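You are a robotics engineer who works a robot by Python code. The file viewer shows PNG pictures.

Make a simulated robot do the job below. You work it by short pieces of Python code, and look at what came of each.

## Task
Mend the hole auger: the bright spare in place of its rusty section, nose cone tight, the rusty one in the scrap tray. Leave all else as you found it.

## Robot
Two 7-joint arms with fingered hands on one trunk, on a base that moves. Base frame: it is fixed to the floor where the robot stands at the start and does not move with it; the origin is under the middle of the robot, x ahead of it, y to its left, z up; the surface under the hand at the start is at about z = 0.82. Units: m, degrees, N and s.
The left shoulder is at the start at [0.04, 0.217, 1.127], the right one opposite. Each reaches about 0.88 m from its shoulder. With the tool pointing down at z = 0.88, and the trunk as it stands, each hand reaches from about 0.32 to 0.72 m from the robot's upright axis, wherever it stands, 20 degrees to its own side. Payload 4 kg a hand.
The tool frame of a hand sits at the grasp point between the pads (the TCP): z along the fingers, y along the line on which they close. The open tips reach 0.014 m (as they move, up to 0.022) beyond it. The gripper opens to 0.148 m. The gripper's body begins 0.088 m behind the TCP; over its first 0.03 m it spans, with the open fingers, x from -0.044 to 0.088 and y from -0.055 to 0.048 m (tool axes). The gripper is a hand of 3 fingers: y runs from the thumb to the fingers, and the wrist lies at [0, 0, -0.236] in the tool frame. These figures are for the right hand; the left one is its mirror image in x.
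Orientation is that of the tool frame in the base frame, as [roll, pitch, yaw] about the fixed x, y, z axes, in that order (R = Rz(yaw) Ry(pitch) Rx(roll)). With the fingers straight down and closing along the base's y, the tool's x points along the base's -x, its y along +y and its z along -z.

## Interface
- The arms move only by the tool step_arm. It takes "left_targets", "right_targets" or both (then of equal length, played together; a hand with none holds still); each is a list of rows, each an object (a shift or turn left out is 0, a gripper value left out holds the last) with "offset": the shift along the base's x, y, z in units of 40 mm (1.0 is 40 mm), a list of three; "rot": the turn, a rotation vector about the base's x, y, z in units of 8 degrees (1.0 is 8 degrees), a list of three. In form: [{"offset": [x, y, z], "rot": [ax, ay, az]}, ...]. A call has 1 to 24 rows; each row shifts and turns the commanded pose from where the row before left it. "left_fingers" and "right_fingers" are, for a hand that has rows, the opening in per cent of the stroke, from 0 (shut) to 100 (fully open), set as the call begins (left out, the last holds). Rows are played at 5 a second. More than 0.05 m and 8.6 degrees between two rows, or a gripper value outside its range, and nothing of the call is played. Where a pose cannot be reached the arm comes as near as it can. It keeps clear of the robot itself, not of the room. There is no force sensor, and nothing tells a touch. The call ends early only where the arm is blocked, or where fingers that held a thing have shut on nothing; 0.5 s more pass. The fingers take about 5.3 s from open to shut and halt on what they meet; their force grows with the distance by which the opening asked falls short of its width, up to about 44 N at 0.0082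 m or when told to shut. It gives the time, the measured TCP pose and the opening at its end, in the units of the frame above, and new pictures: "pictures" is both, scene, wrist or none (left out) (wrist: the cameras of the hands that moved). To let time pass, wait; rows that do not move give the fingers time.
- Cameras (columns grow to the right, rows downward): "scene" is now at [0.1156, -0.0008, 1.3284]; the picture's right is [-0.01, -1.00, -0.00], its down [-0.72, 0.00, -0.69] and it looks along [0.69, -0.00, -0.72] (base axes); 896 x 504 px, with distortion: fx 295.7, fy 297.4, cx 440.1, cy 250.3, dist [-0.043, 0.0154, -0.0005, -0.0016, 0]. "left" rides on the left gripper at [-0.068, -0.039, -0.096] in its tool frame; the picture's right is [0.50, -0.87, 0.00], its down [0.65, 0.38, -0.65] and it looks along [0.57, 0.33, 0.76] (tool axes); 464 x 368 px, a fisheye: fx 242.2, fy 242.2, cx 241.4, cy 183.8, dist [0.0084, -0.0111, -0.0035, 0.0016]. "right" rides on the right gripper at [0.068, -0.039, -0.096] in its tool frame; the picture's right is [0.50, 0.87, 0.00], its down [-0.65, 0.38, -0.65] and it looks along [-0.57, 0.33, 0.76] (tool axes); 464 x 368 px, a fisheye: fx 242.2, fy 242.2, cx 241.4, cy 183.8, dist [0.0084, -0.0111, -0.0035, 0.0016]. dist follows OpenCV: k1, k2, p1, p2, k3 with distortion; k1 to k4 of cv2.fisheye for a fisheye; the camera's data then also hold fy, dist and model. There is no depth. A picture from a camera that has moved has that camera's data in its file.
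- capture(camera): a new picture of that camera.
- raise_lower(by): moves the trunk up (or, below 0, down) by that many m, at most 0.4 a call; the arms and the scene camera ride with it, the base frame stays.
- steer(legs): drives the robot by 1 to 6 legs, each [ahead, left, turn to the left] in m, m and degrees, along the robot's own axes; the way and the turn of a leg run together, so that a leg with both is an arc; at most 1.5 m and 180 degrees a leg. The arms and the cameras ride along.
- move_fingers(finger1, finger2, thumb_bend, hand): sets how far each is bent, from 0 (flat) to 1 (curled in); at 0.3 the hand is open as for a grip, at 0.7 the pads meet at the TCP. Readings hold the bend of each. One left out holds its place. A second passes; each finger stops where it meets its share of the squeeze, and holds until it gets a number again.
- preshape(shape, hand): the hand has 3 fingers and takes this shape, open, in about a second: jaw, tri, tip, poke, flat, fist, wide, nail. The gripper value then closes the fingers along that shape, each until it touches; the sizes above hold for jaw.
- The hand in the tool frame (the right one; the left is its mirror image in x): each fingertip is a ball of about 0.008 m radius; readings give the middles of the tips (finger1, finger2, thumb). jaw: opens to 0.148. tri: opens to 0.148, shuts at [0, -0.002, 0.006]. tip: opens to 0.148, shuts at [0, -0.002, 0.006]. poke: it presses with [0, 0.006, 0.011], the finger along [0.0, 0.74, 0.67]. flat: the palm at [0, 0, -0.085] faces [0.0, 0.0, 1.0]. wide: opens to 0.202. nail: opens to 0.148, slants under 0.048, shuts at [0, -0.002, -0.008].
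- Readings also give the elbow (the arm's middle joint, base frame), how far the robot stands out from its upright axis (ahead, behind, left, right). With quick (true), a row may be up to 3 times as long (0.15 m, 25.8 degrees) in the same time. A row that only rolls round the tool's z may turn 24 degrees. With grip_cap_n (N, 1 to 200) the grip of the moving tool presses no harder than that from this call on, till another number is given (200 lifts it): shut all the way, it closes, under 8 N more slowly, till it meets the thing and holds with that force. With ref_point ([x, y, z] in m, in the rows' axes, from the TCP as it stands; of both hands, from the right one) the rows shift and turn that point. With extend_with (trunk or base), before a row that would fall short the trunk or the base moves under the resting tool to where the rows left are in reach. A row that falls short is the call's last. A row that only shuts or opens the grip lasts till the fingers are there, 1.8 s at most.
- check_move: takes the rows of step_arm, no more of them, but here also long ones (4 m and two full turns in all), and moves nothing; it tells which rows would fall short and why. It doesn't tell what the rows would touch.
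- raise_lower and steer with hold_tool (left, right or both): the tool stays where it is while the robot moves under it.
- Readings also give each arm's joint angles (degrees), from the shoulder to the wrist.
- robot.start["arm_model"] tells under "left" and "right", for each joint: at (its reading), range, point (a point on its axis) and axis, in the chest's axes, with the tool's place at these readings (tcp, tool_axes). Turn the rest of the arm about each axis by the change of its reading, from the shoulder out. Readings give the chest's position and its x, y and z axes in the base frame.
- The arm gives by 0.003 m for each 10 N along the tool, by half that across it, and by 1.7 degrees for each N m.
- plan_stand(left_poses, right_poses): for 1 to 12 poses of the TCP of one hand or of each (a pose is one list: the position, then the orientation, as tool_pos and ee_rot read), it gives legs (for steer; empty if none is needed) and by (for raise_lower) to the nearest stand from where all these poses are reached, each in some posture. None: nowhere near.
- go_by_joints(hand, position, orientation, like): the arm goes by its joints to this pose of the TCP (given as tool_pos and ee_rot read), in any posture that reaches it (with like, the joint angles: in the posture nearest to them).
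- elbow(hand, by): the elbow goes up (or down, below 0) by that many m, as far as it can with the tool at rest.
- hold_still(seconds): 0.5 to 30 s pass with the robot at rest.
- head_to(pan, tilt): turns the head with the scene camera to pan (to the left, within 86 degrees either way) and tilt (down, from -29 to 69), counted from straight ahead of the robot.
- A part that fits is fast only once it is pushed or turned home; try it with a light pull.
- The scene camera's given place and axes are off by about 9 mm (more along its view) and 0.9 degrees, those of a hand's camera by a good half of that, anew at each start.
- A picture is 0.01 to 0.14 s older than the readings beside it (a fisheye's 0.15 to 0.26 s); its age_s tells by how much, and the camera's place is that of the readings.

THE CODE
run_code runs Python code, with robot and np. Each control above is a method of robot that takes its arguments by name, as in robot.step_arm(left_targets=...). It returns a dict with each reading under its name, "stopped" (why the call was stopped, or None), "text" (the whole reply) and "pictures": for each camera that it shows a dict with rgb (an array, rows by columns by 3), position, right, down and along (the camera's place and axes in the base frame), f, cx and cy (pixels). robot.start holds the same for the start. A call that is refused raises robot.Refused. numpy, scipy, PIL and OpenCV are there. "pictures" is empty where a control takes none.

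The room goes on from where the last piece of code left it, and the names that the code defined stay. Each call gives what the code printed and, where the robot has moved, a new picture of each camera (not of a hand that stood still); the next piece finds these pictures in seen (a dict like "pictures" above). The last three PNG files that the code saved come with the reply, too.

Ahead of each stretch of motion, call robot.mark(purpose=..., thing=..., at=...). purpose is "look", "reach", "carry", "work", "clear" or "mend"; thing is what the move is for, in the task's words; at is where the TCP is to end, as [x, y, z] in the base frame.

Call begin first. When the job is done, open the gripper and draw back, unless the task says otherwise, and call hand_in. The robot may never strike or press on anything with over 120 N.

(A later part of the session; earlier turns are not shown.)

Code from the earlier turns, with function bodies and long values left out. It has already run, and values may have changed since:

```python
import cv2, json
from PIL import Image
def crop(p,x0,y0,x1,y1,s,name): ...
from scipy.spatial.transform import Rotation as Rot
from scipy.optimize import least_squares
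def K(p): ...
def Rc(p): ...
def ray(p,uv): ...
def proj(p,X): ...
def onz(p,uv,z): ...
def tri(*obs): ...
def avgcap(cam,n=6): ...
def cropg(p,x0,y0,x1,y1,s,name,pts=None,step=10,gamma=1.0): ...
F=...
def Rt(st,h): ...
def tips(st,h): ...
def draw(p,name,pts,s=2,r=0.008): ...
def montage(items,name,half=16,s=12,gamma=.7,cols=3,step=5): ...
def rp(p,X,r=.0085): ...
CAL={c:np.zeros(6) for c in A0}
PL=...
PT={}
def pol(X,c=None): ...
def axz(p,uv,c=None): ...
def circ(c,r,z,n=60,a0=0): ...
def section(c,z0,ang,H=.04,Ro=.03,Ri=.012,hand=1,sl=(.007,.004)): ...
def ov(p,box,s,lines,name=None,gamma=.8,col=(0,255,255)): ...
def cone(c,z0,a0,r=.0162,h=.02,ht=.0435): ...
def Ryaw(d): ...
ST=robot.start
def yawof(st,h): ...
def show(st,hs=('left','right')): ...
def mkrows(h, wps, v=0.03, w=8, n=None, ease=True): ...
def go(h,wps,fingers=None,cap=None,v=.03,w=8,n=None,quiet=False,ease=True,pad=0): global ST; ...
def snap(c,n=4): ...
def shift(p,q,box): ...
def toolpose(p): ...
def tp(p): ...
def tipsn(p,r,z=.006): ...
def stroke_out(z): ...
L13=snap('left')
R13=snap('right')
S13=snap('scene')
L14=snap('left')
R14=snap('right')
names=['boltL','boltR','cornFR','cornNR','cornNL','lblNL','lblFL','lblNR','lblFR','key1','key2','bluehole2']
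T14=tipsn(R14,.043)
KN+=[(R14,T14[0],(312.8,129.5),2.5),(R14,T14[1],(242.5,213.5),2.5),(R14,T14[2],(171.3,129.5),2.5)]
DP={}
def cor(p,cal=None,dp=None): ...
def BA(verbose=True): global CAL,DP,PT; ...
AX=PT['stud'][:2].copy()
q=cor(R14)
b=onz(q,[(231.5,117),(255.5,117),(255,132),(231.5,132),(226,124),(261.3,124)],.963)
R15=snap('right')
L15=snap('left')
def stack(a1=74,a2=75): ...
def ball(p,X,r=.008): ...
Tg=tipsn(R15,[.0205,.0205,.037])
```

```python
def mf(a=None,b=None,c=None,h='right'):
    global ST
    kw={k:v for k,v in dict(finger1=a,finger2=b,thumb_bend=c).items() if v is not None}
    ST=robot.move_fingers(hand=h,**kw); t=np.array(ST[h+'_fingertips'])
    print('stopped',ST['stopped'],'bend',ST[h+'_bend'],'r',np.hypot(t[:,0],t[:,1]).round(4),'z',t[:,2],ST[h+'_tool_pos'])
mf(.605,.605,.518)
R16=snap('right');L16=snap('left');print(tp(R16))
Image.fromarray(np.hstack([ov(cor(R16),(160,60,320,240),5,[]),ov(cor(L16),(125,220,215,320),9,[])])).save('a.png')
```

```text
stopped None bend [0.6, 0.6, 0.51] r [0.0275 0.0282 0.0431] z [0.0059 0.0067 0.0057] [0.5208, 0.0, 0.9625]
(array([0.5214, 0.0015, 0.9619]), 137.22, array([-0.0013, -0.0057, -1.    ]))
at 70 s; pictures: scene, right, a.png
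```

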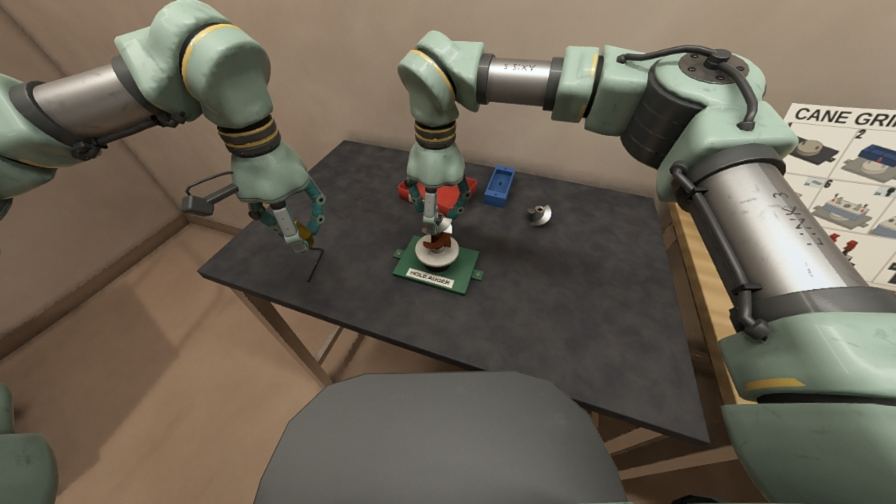

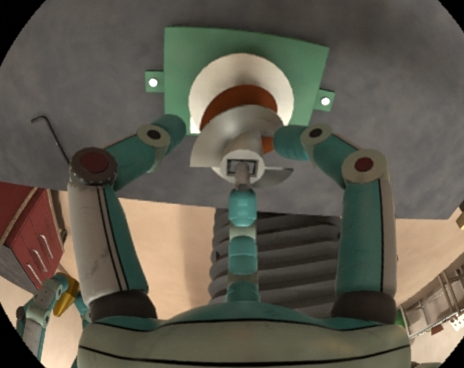

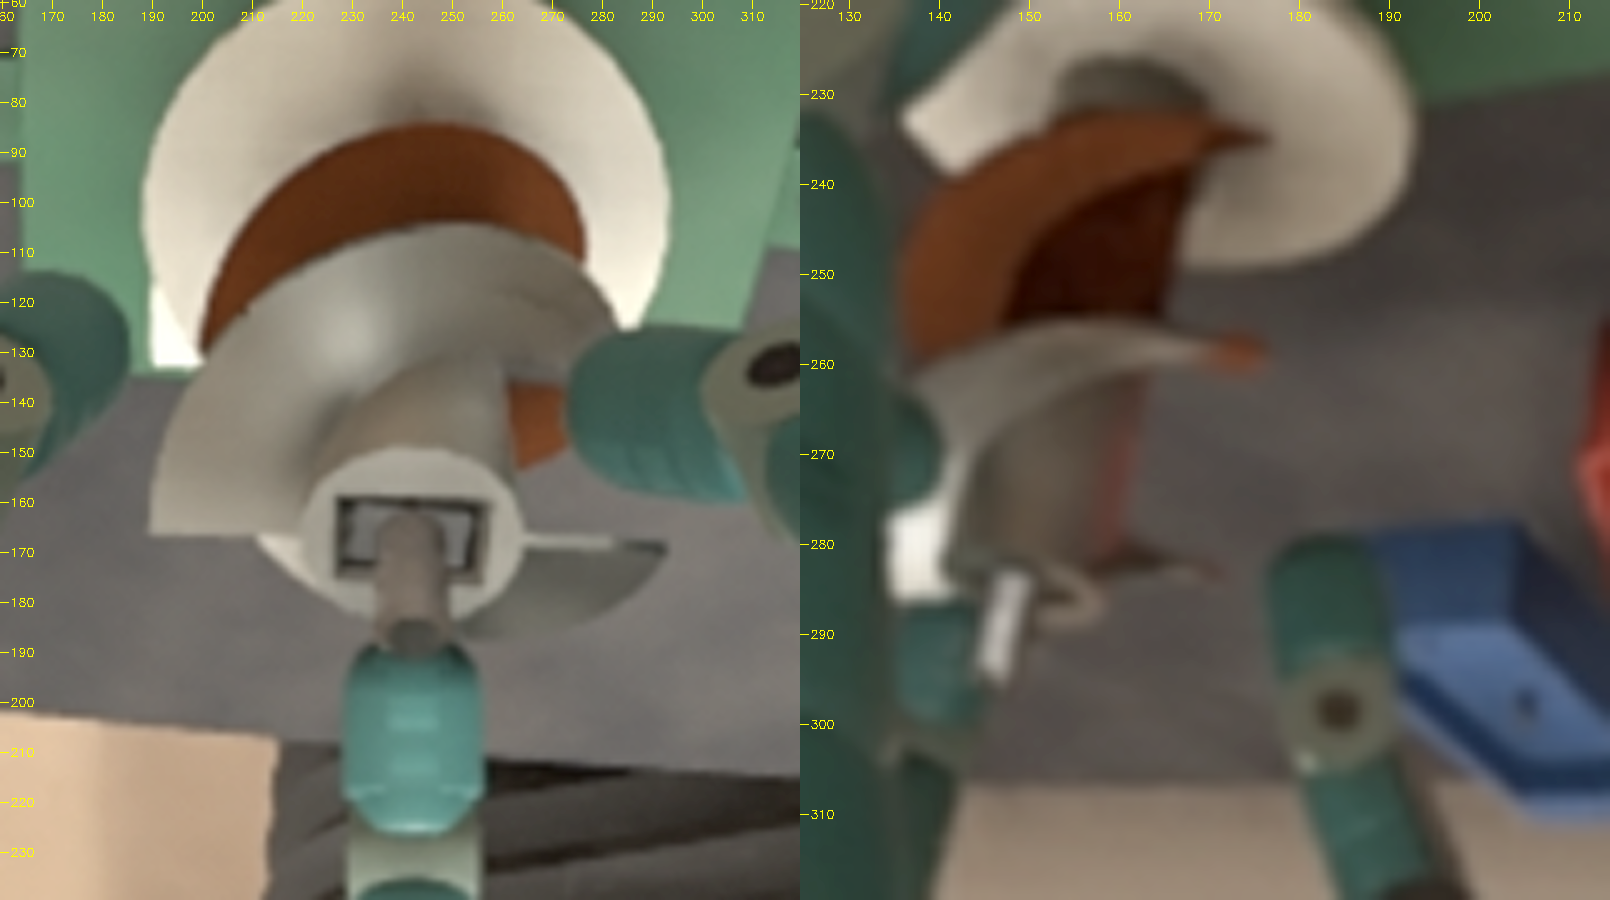

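```python
mf(.685,.685,.595)
R17=snap('right');L17=snap('left');print(tp(R17));print(ST['text'])
Image.fromarray(np.hstack([ov(cor(R17),(160,60,320,240),5,[]),ov(cor(L17),(125,220,215,320),9,[])])).save('a.png')
```

```text
stopped None bend [0.62, 0.62, 0.6] r [0.02   0.0196 0.0292] z [0.0099 0.01   0.0078] [0.5234, 0.0037, 0.965]
(array([0.5234, 0.003 , 0.9659]), 137.36, array([ 0.0002, -0.0014, -1.    ]))
t: 70.8
left_tool_pos: [0.4385, 0.2168, 1.0019]
left_ee_rot: [179.9, 0.2, -7.8]
left_width: 0.0265
left_shape: jaw
left_bend: [0.64, 0.64, 0.63]
left_fingertips: [[-0.0183, 0.0111, 0.005], [0.0171, 0.0109, 0.0043], [0.0004, -0.0178, 0.0039]]
left_joint angles: [99.8, 45.9, -80.8, 113.8, -122.5, 127.4, 106.6]
left_elbow: [0.3112, 0.4567, 1.177]
right_tool_pos: [0.5234, 0.0037, 0.965]
right_ee_rot: [-180.0, -0.1, -42.7]
right_width: 0.0288
right_shape: fingers
right_bend: [0.62, 0.62, 0.6]
right_fingertips: [[0.0168, 0.0108, 0.0099], [-0.0172, 0.0094, 0.01], [-0.0001, -0.0292, 0.0078]]
right_joint angles: [103.3, 10.2, -96.4, 81.7, -110.6, 106.4, -10.5]
right_elbow: [0.3978, -0.2536, 1.2058]
trunk travel left (down, up): [-0.297, 0.209]
robot x, y, heading: [0.0001, -0.0017, 0.1]
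stands out: [0.63, 0.276, 0.529, 0.315]
chest position: [0.0069, 0.003, 1.1253]
chest axes: [[1.0, 0.0003, -0.0056], [-0.0003, 1.0, -0.0024], [0.0056, 0.0024, 1.0]]
head pan, tilt: [-0.3, 46.1]
at 71 s; pictures: scene, right, a.png
```

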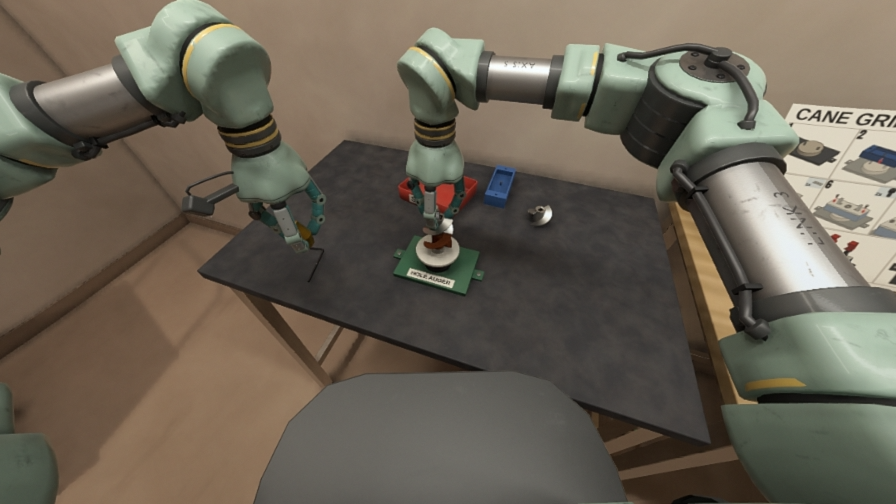

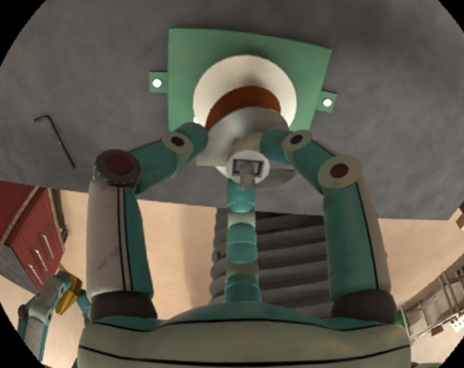

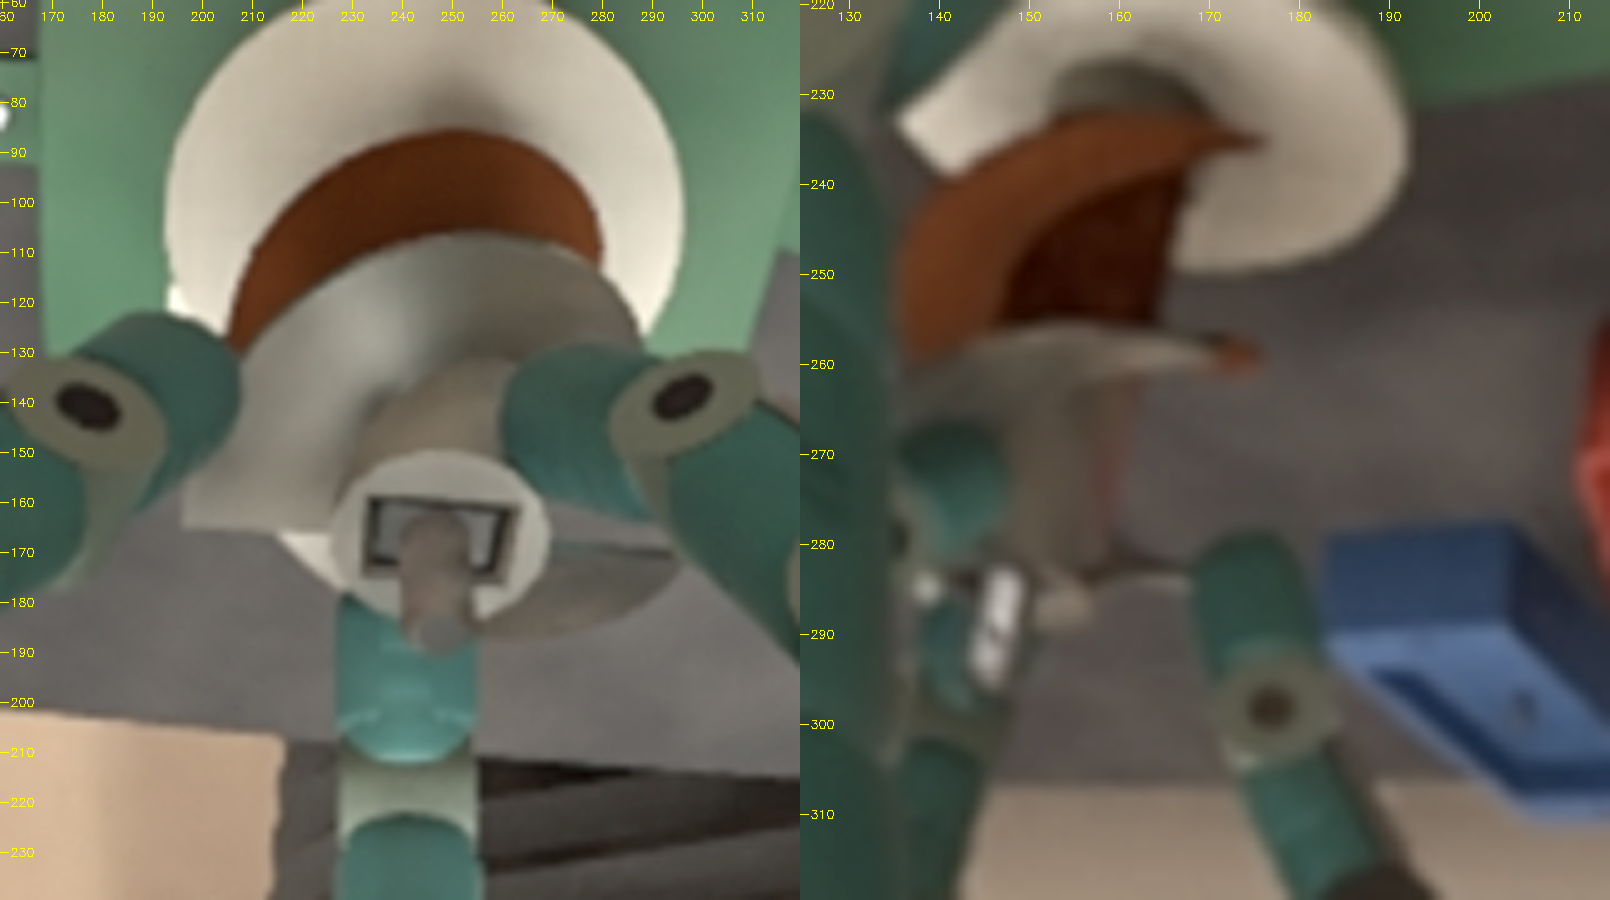

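```python
robot.mark(purpose='carry',thing='upper bright section',at=[.50,-.20,.862])
go('right',[(.5240,.0017,.9635,137.2)],quiet=True)
R18=snap('right');print(tp(R18),ST['right_tool_pos'])
go('right',[(.5240,.0017,.985,137.2)],v=.006)
R19=snap('right');L19=snap('left');print(tp(R19))
Image.fromarray(np.hstack([ov(cor(p),(160,60,320,240),5,[]) for p in(R18,R19)])).save('a.png')
ov(cor(L19),(125,220,215,330),9,[],'b.png')
```

```text
(array([0.5251, 0.0033, 0.967 ]), 137.24, array([ 0.0084,  0.0053, -1.    ])) [0.5241, 0.0033, 0.9671]
t 73.3 stopped None chest [0.0053, -0.0007, 1.1245]
right [0.5218, 0.0024, 0.9876] cmd [0.524  0.0017 0.985 ] yaw 137.3 137.2 zax [ 0.0001 -0.0025 -1.    ] w 0.0211 bend [0.67, 0.66, 0.59]
   tips [[0.0107, 0.0065, 0.0066], [-0.0103, 0.0074, 0.0093], [0.0, -0.0296, 0.0052]] q [105.0, 9.8, -95.1, 80.3, -110.6, 109.5, -12.7]
(array([0.523 , 0.0032, 0.986 ]), 137.23, array([ 0.0014, -0.0017, -1.    ]))
at 73 s; pictures: scene, right, a.png, b.png
```

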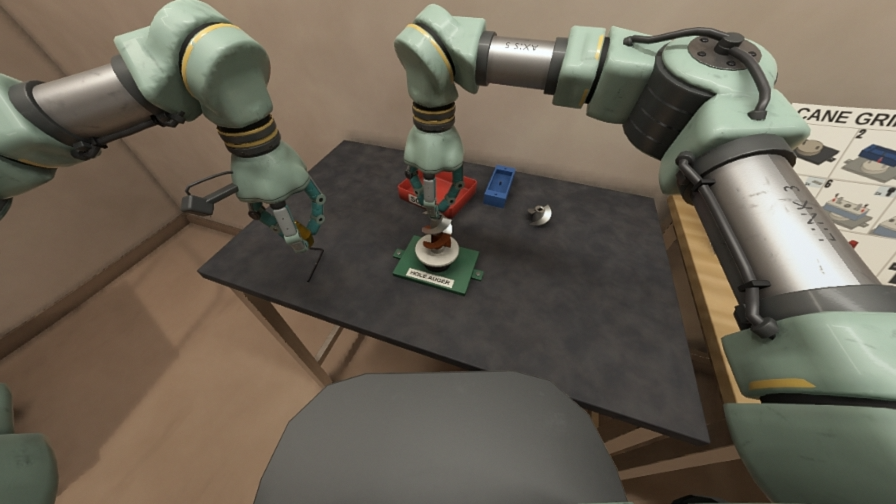

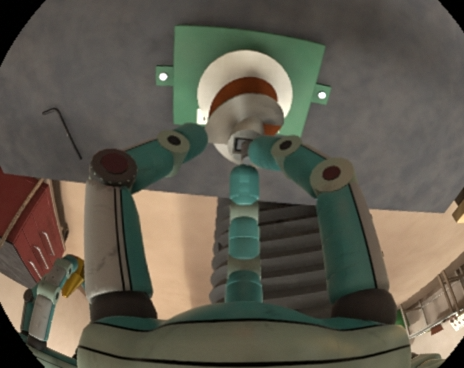

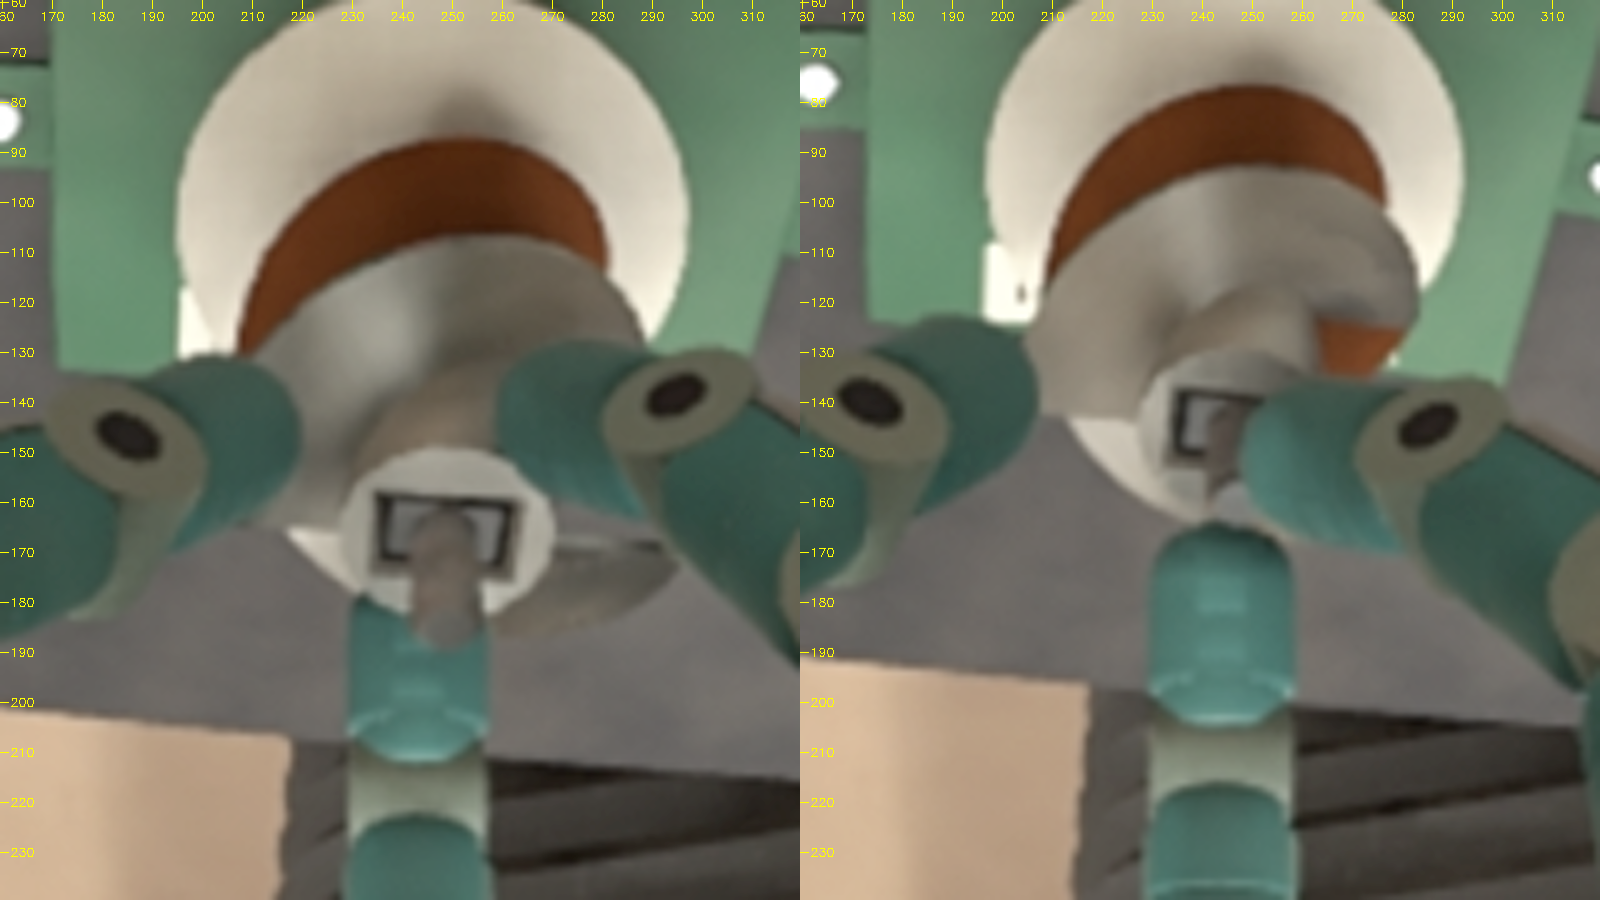

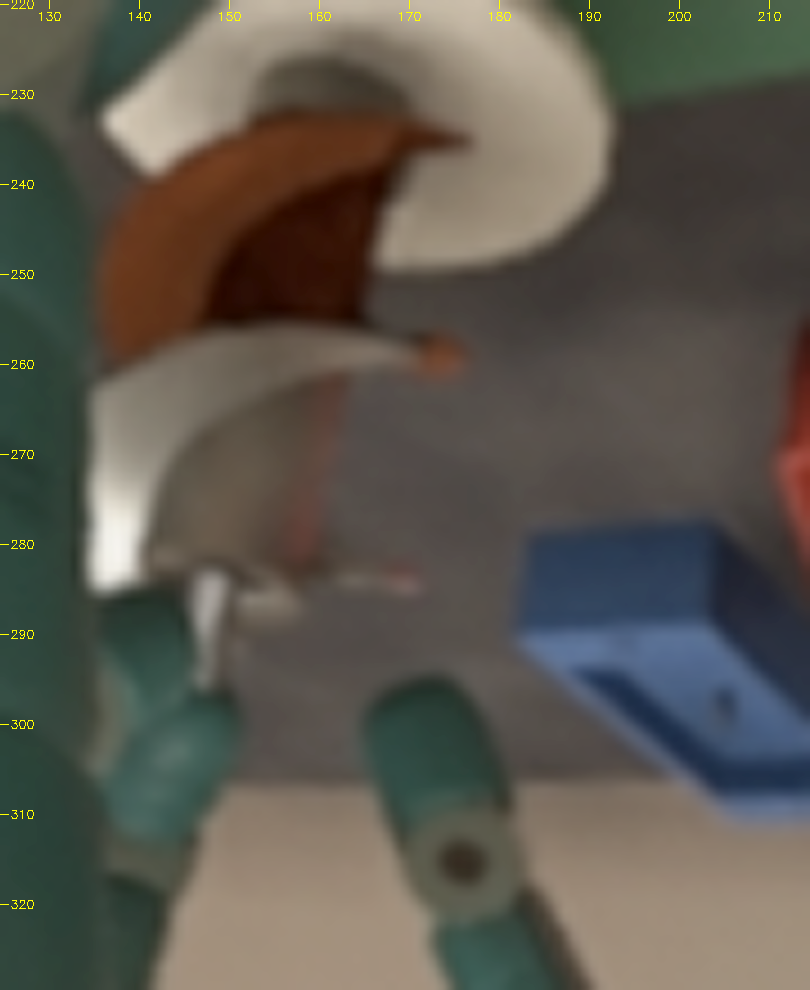

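```python
OFFR=np.array([.0011,-.0010,-.0018])  # command minus actual, right hand
def gpose(c,th0,ztop,d=.0105,ph=63.):
    a=np.radians(th0+ph)   # direction away from the thumb
    return np.r_[np.r_[c[0]+d*np.cos(a),c[1]+d*np.sin(a),ztop]+OFFR,th0+ph-90]
G=gpose(AX,74.5,.9615);print(G)
robot.mark(purpose='mend',thing='upper bright section',at=(G[:3]-OFFR).tolist())
go('right',[(.5230,.0020,.987,137.2)],fingers=40,pad=3,quiet=True)
go('right',[(G[0],G[1],.985,G[3])],w=8)
R20=snap('right');L20=snap('left');print(tp(R20))
Image.fromarray(np.hstack([ov(cor(R20),(160,40,310,220),5,m) for m in (stack(),[])])).save('a.png')
```

```text
[ 0.51420015  0.00640377  0.9597     47.5       ]
t 77.3 stopped None chest [0.0052, 0.0012, 1.1266]
right [0.5129, 0.0074, 0.9863] cmd [0.5142 0.0064 0.985 ] yaw 47.7 47.5 zax [-0.0011 -0.0038 -1.    ] w 0.0585 bend [0.54, 0.54, 0.54]
   tips [[0.0331, 0.0186, 0.0059], [-0.0326, 0.0176, 0.0054], [0.0003, -0.038, 0.0059]] q [99.6, 9.7, -86.4, 82.2, -121.8, 119.0, 75.3]
(array([0.5134, 0.0086, 0.9855]), 47.69, array([-0.0014, -0.0029, -1.    ]))
at 77 s; pictures: scene, right, a.png
```

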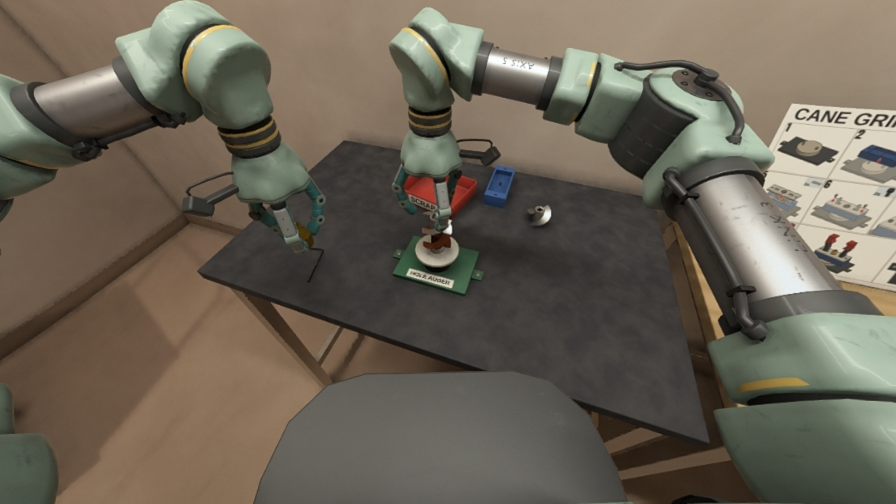

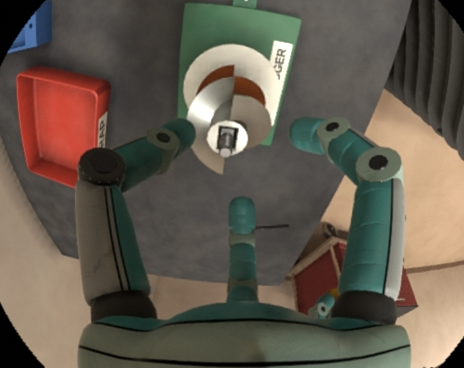

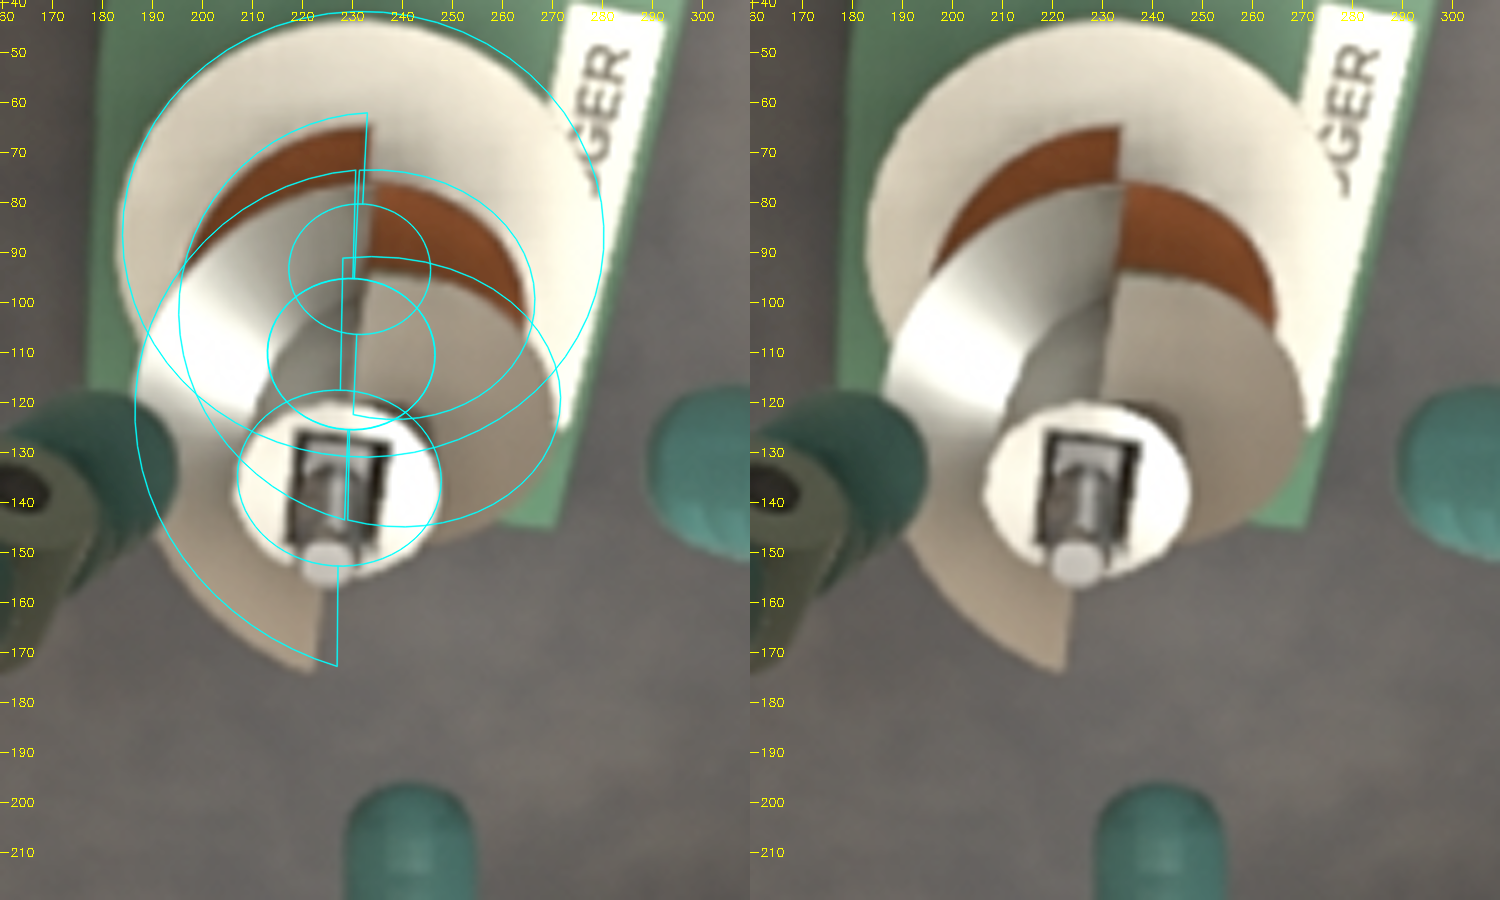

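```python
def bilin(im,u):
    return cv2.remap(im,u[...,0].astype(np.float32),u[...,1].astype(np.float32),cv2.INTER_LINEAR)
def seg(a,b,n=20,m=.06): return a+np.linspace(m,1-m,n)[:,None]*(b-a)
PT['cornFL']=PT['cornFR']+PT['cornNL']-PT['cornNR']
def static_edges():
    c=[PT[k] for k in('cornNR','cornFR')]+[PT['cornFR']+PT['cornNL']-PT['cornNR'],PT['cornNL']];l=[PT[k] for k in('lblNR','lblFR','lblFL','lblNL')]
    t=[PT[k] for k in('tNR','tFR','tFL','tNL')]
    return [seg(c[i],c[(i+1)%4],30) for i in range(4)]+[seg(l[i],l[(i+1)%4],[6,25][i%2],[.2,.05][i%2]) for i in range(4)]+[seg(t[i],t[(i+1)%4],25) for i in range(4)]
def edgefit(p,model,x0,prior,rng=(3.5,2,1.5),thr=5,camfn=None):
    im=cv2.GaussianBlur(p['rgb'].astype(np.float32),(0,0),.6);x=np.array(x0,float);x0=x.copy();H,W=im.shape[:2]
    for R_ in rng:
        q=camfn(x) if camfn else cor(p); U=[];N=[]
        for l in model(x):
            u=proj(q,l);t=np.gradient(u,axis=0);t/=np.linalg.norm(t,axis=1,keepdims=True)+1e-9;U.append(u);N.append(np.c_[-t[:,1],t[:,0]])
        U=np.vstack(U);N=np.vstack(N);s=np.arange(-R_,R_+.01,.125)
        P_=U[:,None]+s[None,:,None]*N[:,None]
        g=np.linalg.norm(bilin(im,P_+.6*N[:,None])-bilin(im,P_-.6*N[:,None]),axis=2)
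        k=g.argmax(1);ok=(k>0)&(k<len(s)-1)&(g.max(1)>thr)&(U[:,0]>3)&(U[:,0]<W-4)&(U[:,1]>3)&(U[:,1]<H-4)
        Tg=U+s[k][:,None]*N
        def res(x):
            u=proj(camfn(x) if camfn else cor(p),np.vstack(model(x)))
            e=((u-Tg)*N).sum(1)[ok]/.5
            return np.r_[np.sign(e)*np.sqrt(np.log1p(e**2))*.6,(x-x0)/prior]
        r=least_squares(res,x,x_scale=prior);x=r.x
    e=((proj(camfn(x) if camfn else cor(p),np.vstack(model(x)))-Tg)*N).sum(1)[ok]
    return x,int((abs(e)<.6).sum()),int(ok.sum())
def refine(p):
    x,a,b=edgefit(p,lambda x:static_edges(),np.zeros(6),np.r_[[np.radians(.1)]*3,[.0008]*3],camfn=lambda x:cor(p,None,{id(p):x}))
    DP[id(p)]=x
    if p['cam']=='scene': return
    z={c:np.zeros(6) for c in CAL};q=cor(p,z);print('refined',np.degrees(x[:3]).round(2),(x[3:]*1e3).round(1),a,b,tp(q));return tp(q)
def meas(p,hub,c1,c2,z):
    q=cor(p);h=onz(q,hub,z);a,b=onz(q,[c1,c2],z)
    print('hub',h.round(4),'mid',((a+b)/2).round(4),'dia',np.linalg.norm(a-b).round(4),'ang',(np.degrees(np.arctan2(*(a-b)[1::-1]))%180).round(1))
for p in (R15,R17,R20): refine(p)
meas(R20,(227,137.3),(232.8,93.7),(222.3,174.3),.9615);print(onz(cor(R20),(224.9,152.3),.977))
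meas(R15,(241.3,166),(188.7,165.3),(293,167),.9615);print(onz(cor(R15),(241.7,185.5),.977))
print(tri((cor(R20),(227,137.3)),(cor(R15),(241.3,166)),(cor(R14),(243.6,123.8)),(cor(L13),(244.5,124.5))))
ov(cor(R20),(0,0,464,368),3,static_edges()+stack(72,70),'a.png')
```

```text
refined [-0.    0.03  0.11] [ 0.7  0.9 -0.8] 86 124 (array([0.5209, 0.0006, 0.9631]), 137.1, array([-0.0012, -0.0073, -1.    ]))
refined [0.04 0.05 0.05] [0.5 0.1 0.1] 100 128 (array([0.5232, 0.0025, 0.9659]), 137.35, array([ 0.0006, -0.0027, -1.    ]))
refined [ 0.05  0.14 -0.1 ] [ 0.3 -1.3 -1.1] 86 145 (array([0.5124, 0.007 , 0.9853]), 47.85, array([-0.0023, -0.0036, -1.    ]))
hub [ 0.5203 -0.0003  0.9615] mid [0.5205 0.0001 0.9615] dia 0.0582 ang 69.4
[0.52093681 0.00031776 0.977     ]
hub [0.5211 0.0011 0.9615] mid [0.5212 0.0012 0.9615] dia 0.0585 ang 75.4
[0.5205006  0.00117996 0.977     ]
(array([0.5207, 0.0006, 0.9605]), [array([-0.2,  0.6]), array([ 1. , -0.6]), array([-0.4,  0.3]), array([-0. , -0.3])])
at 77 s; pictures: a.png
```

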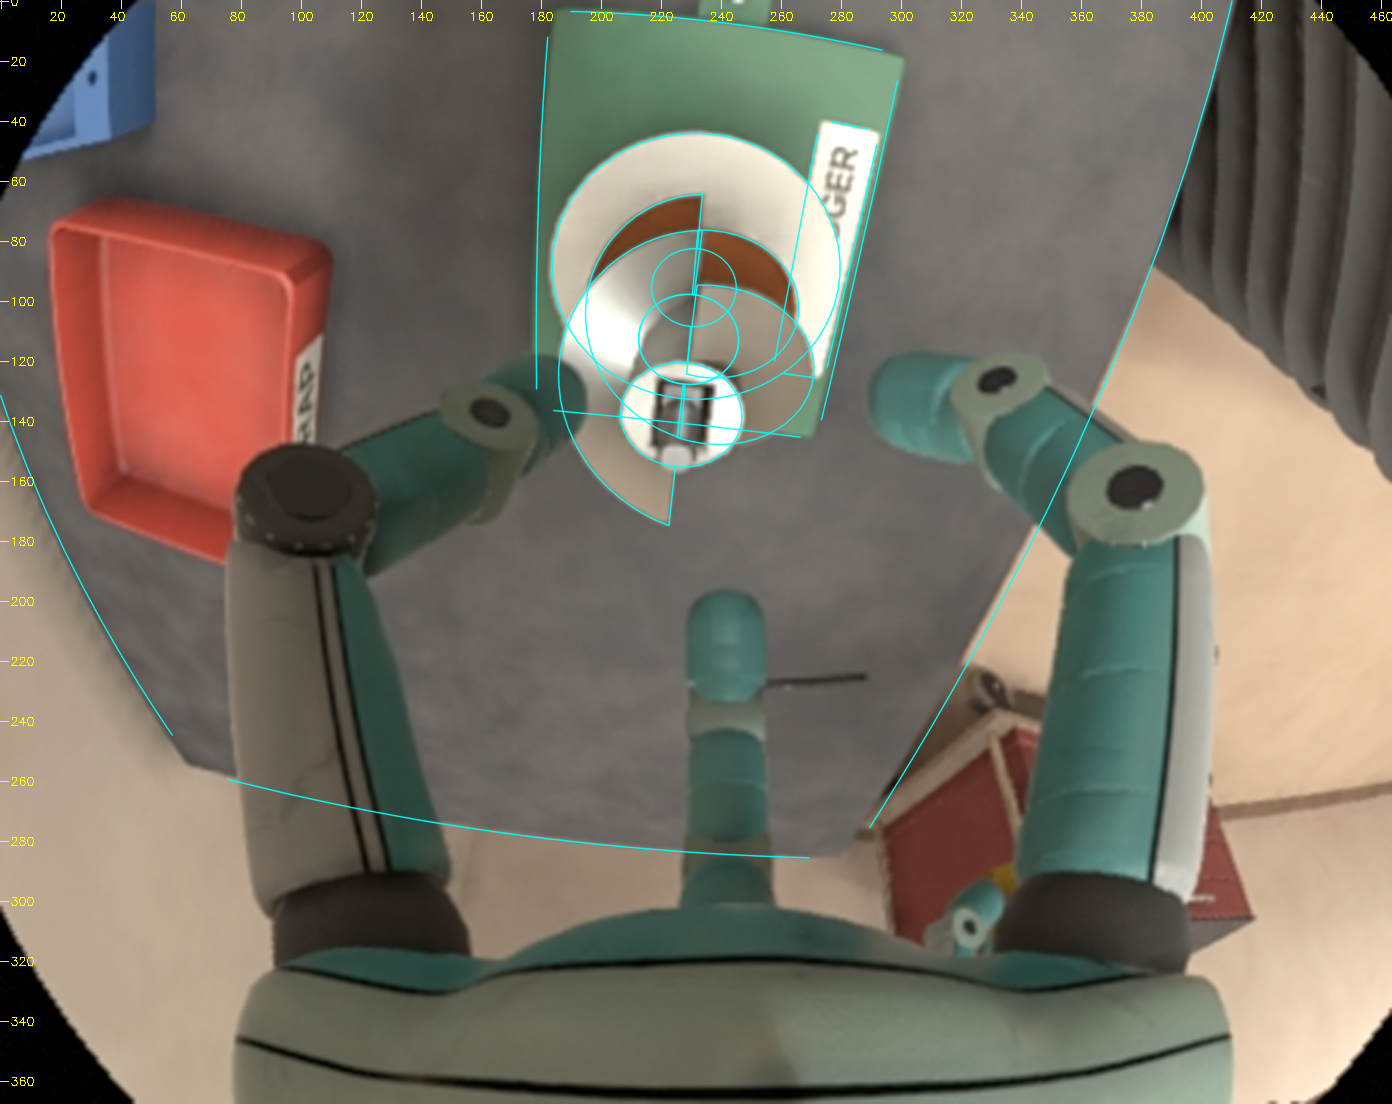

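```python
OFFR=np.array([.0014,-.0008,-.0024])
G=gpose(AX,69.5,.961,ph=64);print(G)
go('right',[G],v=.01)
mf(.655,.655,None)
R21=snap('right');L21=snap('left');refine(R21)
Image.fromarray(np.hstack([ov(cor(R21),(150,60,310,240),5,[]),ov(cor(L21),(125,220,215,320),9,[])])).save('a.png')
```

```text
[ 0.51501384  0.0071265   0.9586     43.5       ]
t 78.6 stopped None chest [0.0053, 0.0012, 1.1266]
right [0.5134, 0.0073, 0.9606] cmd [0.515  0.0071 0.9586] yaw 43.7 43.5 zax [-0.0062 -0.0011 -1.    ] w 0.0585 bend [0.54, 0.54, 0.54]
   tips [[0.0331, 0.0186, 0.0059], [-0.0326, 0.0176, 0.0054], [0.0003, -0.038, 0.0059]] q [96.5, 9.9, -86.4, 83.2, -123.6, 117.3, 80.7]
stopped None bend [0.64, 0.65, 0.54] r [0.0191 0.0172 0.038 ] z [0.0074 0.006  0.0059] [0.5093, 0.0089, 0.9613]
refined [ 0.02 -0.    0.  ] [ 0.3 -0.4 -1.1] 129 151 (array([0.5105, 0.0076, 0.961 ]), 43.79, array([-0.0116, -0.0023, -0.9999]))
at 80 s; pictures: scene, right, a.png
```

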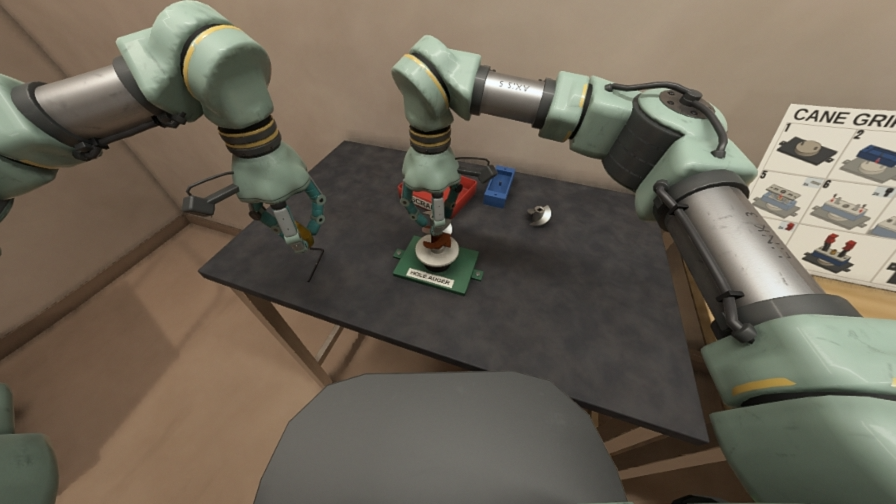

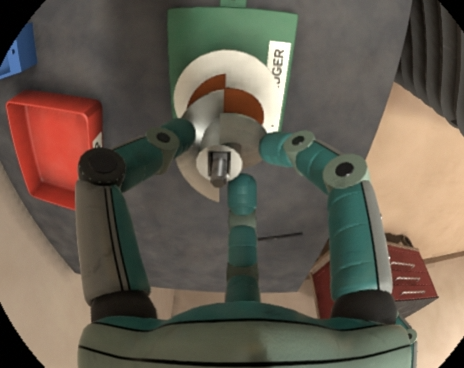

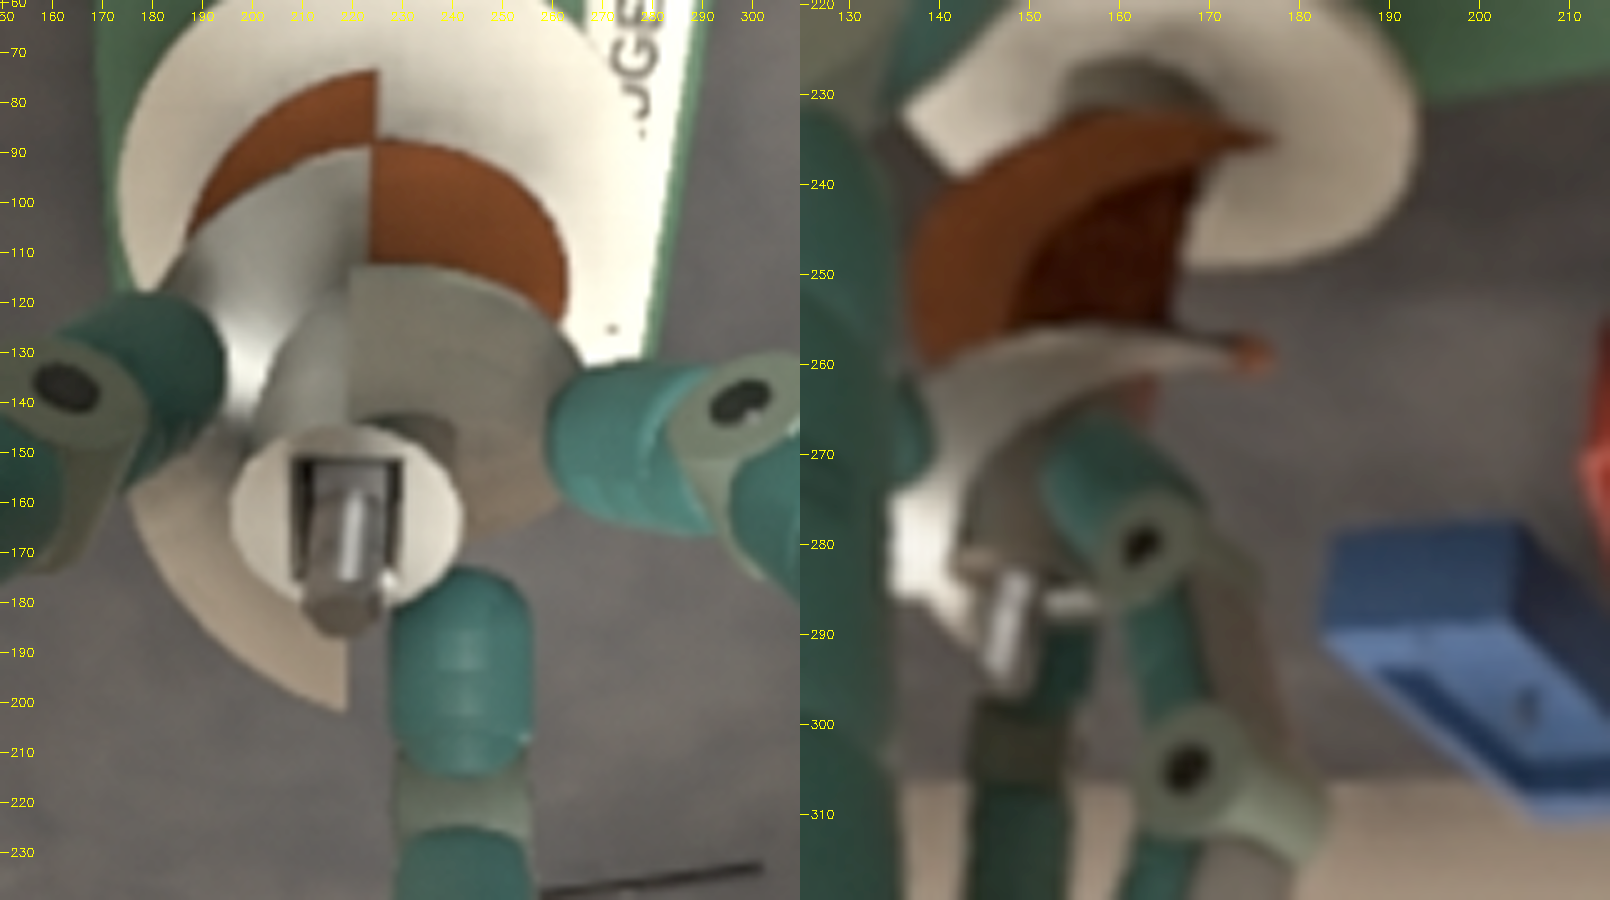

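```python
G=gpose(AX,69.5,.962,d=.012,ph=58.5);print(G)
go('right',[G],w=4)
R22=snap('right');L22=snap('left');refine(R22)
def rel(p,c,th0,z0):
    X,Rr_=toolpose(cor(p,{k:np.zeros(6) for k in CAL}))
    for t in X+np.array(ST['right_fingertips'])@Rr_.T:
        r,a,z=pol(t,c);print('  tip r',r,'phase',round((a-th0)%180,1),'h',round(z-z0,4))
rel(R22,AX,69.5,.923)
Image.fromarray(np.hstack([ov(cor(R22),(150,60,310,240),5,[]),ov(cor(L22),(125,220,215,320),9,[])])).save('a.png')
```

```text
[ 0.51485362  0.0089662   0.9596     38.        ]
t 81.2 stopped None chest [0.0049, 0.0002, 1.1264]
right [0.5098, 0.0093, 0.9613] cmd [0.5149 0.009  0.9596] yaw 38.2 38.0 zax [-0.0104 -0.0037 -0.9999] w 0.0342 bend [0.64, 0.65, 0.54]
   tips [[0.016, 0.0084, 0.0062], [-0.0145, 0.0092, 0.006], [0.0003, -0.038, 0.0059]] q [96.2, 9.6, -86.0, 82.9, -124.2, 118.3, 85.7]
refined [0.04 0.07 0.  ] [-0.1 -0.2 -1.1] 126 167 (array([0.5101, 0.0085, 0.9606]), 38.28, array([-0.0116, -0.0059, -0.9999]))
  tip r 0.029 phase 100.9 h 0.0316
  tip r 0.0249 phase 32.3 h 0.0314
  tip r 0.0252 phase 50.3 h 0.0316
at 81 s; pictures: scene, right, a.png
```

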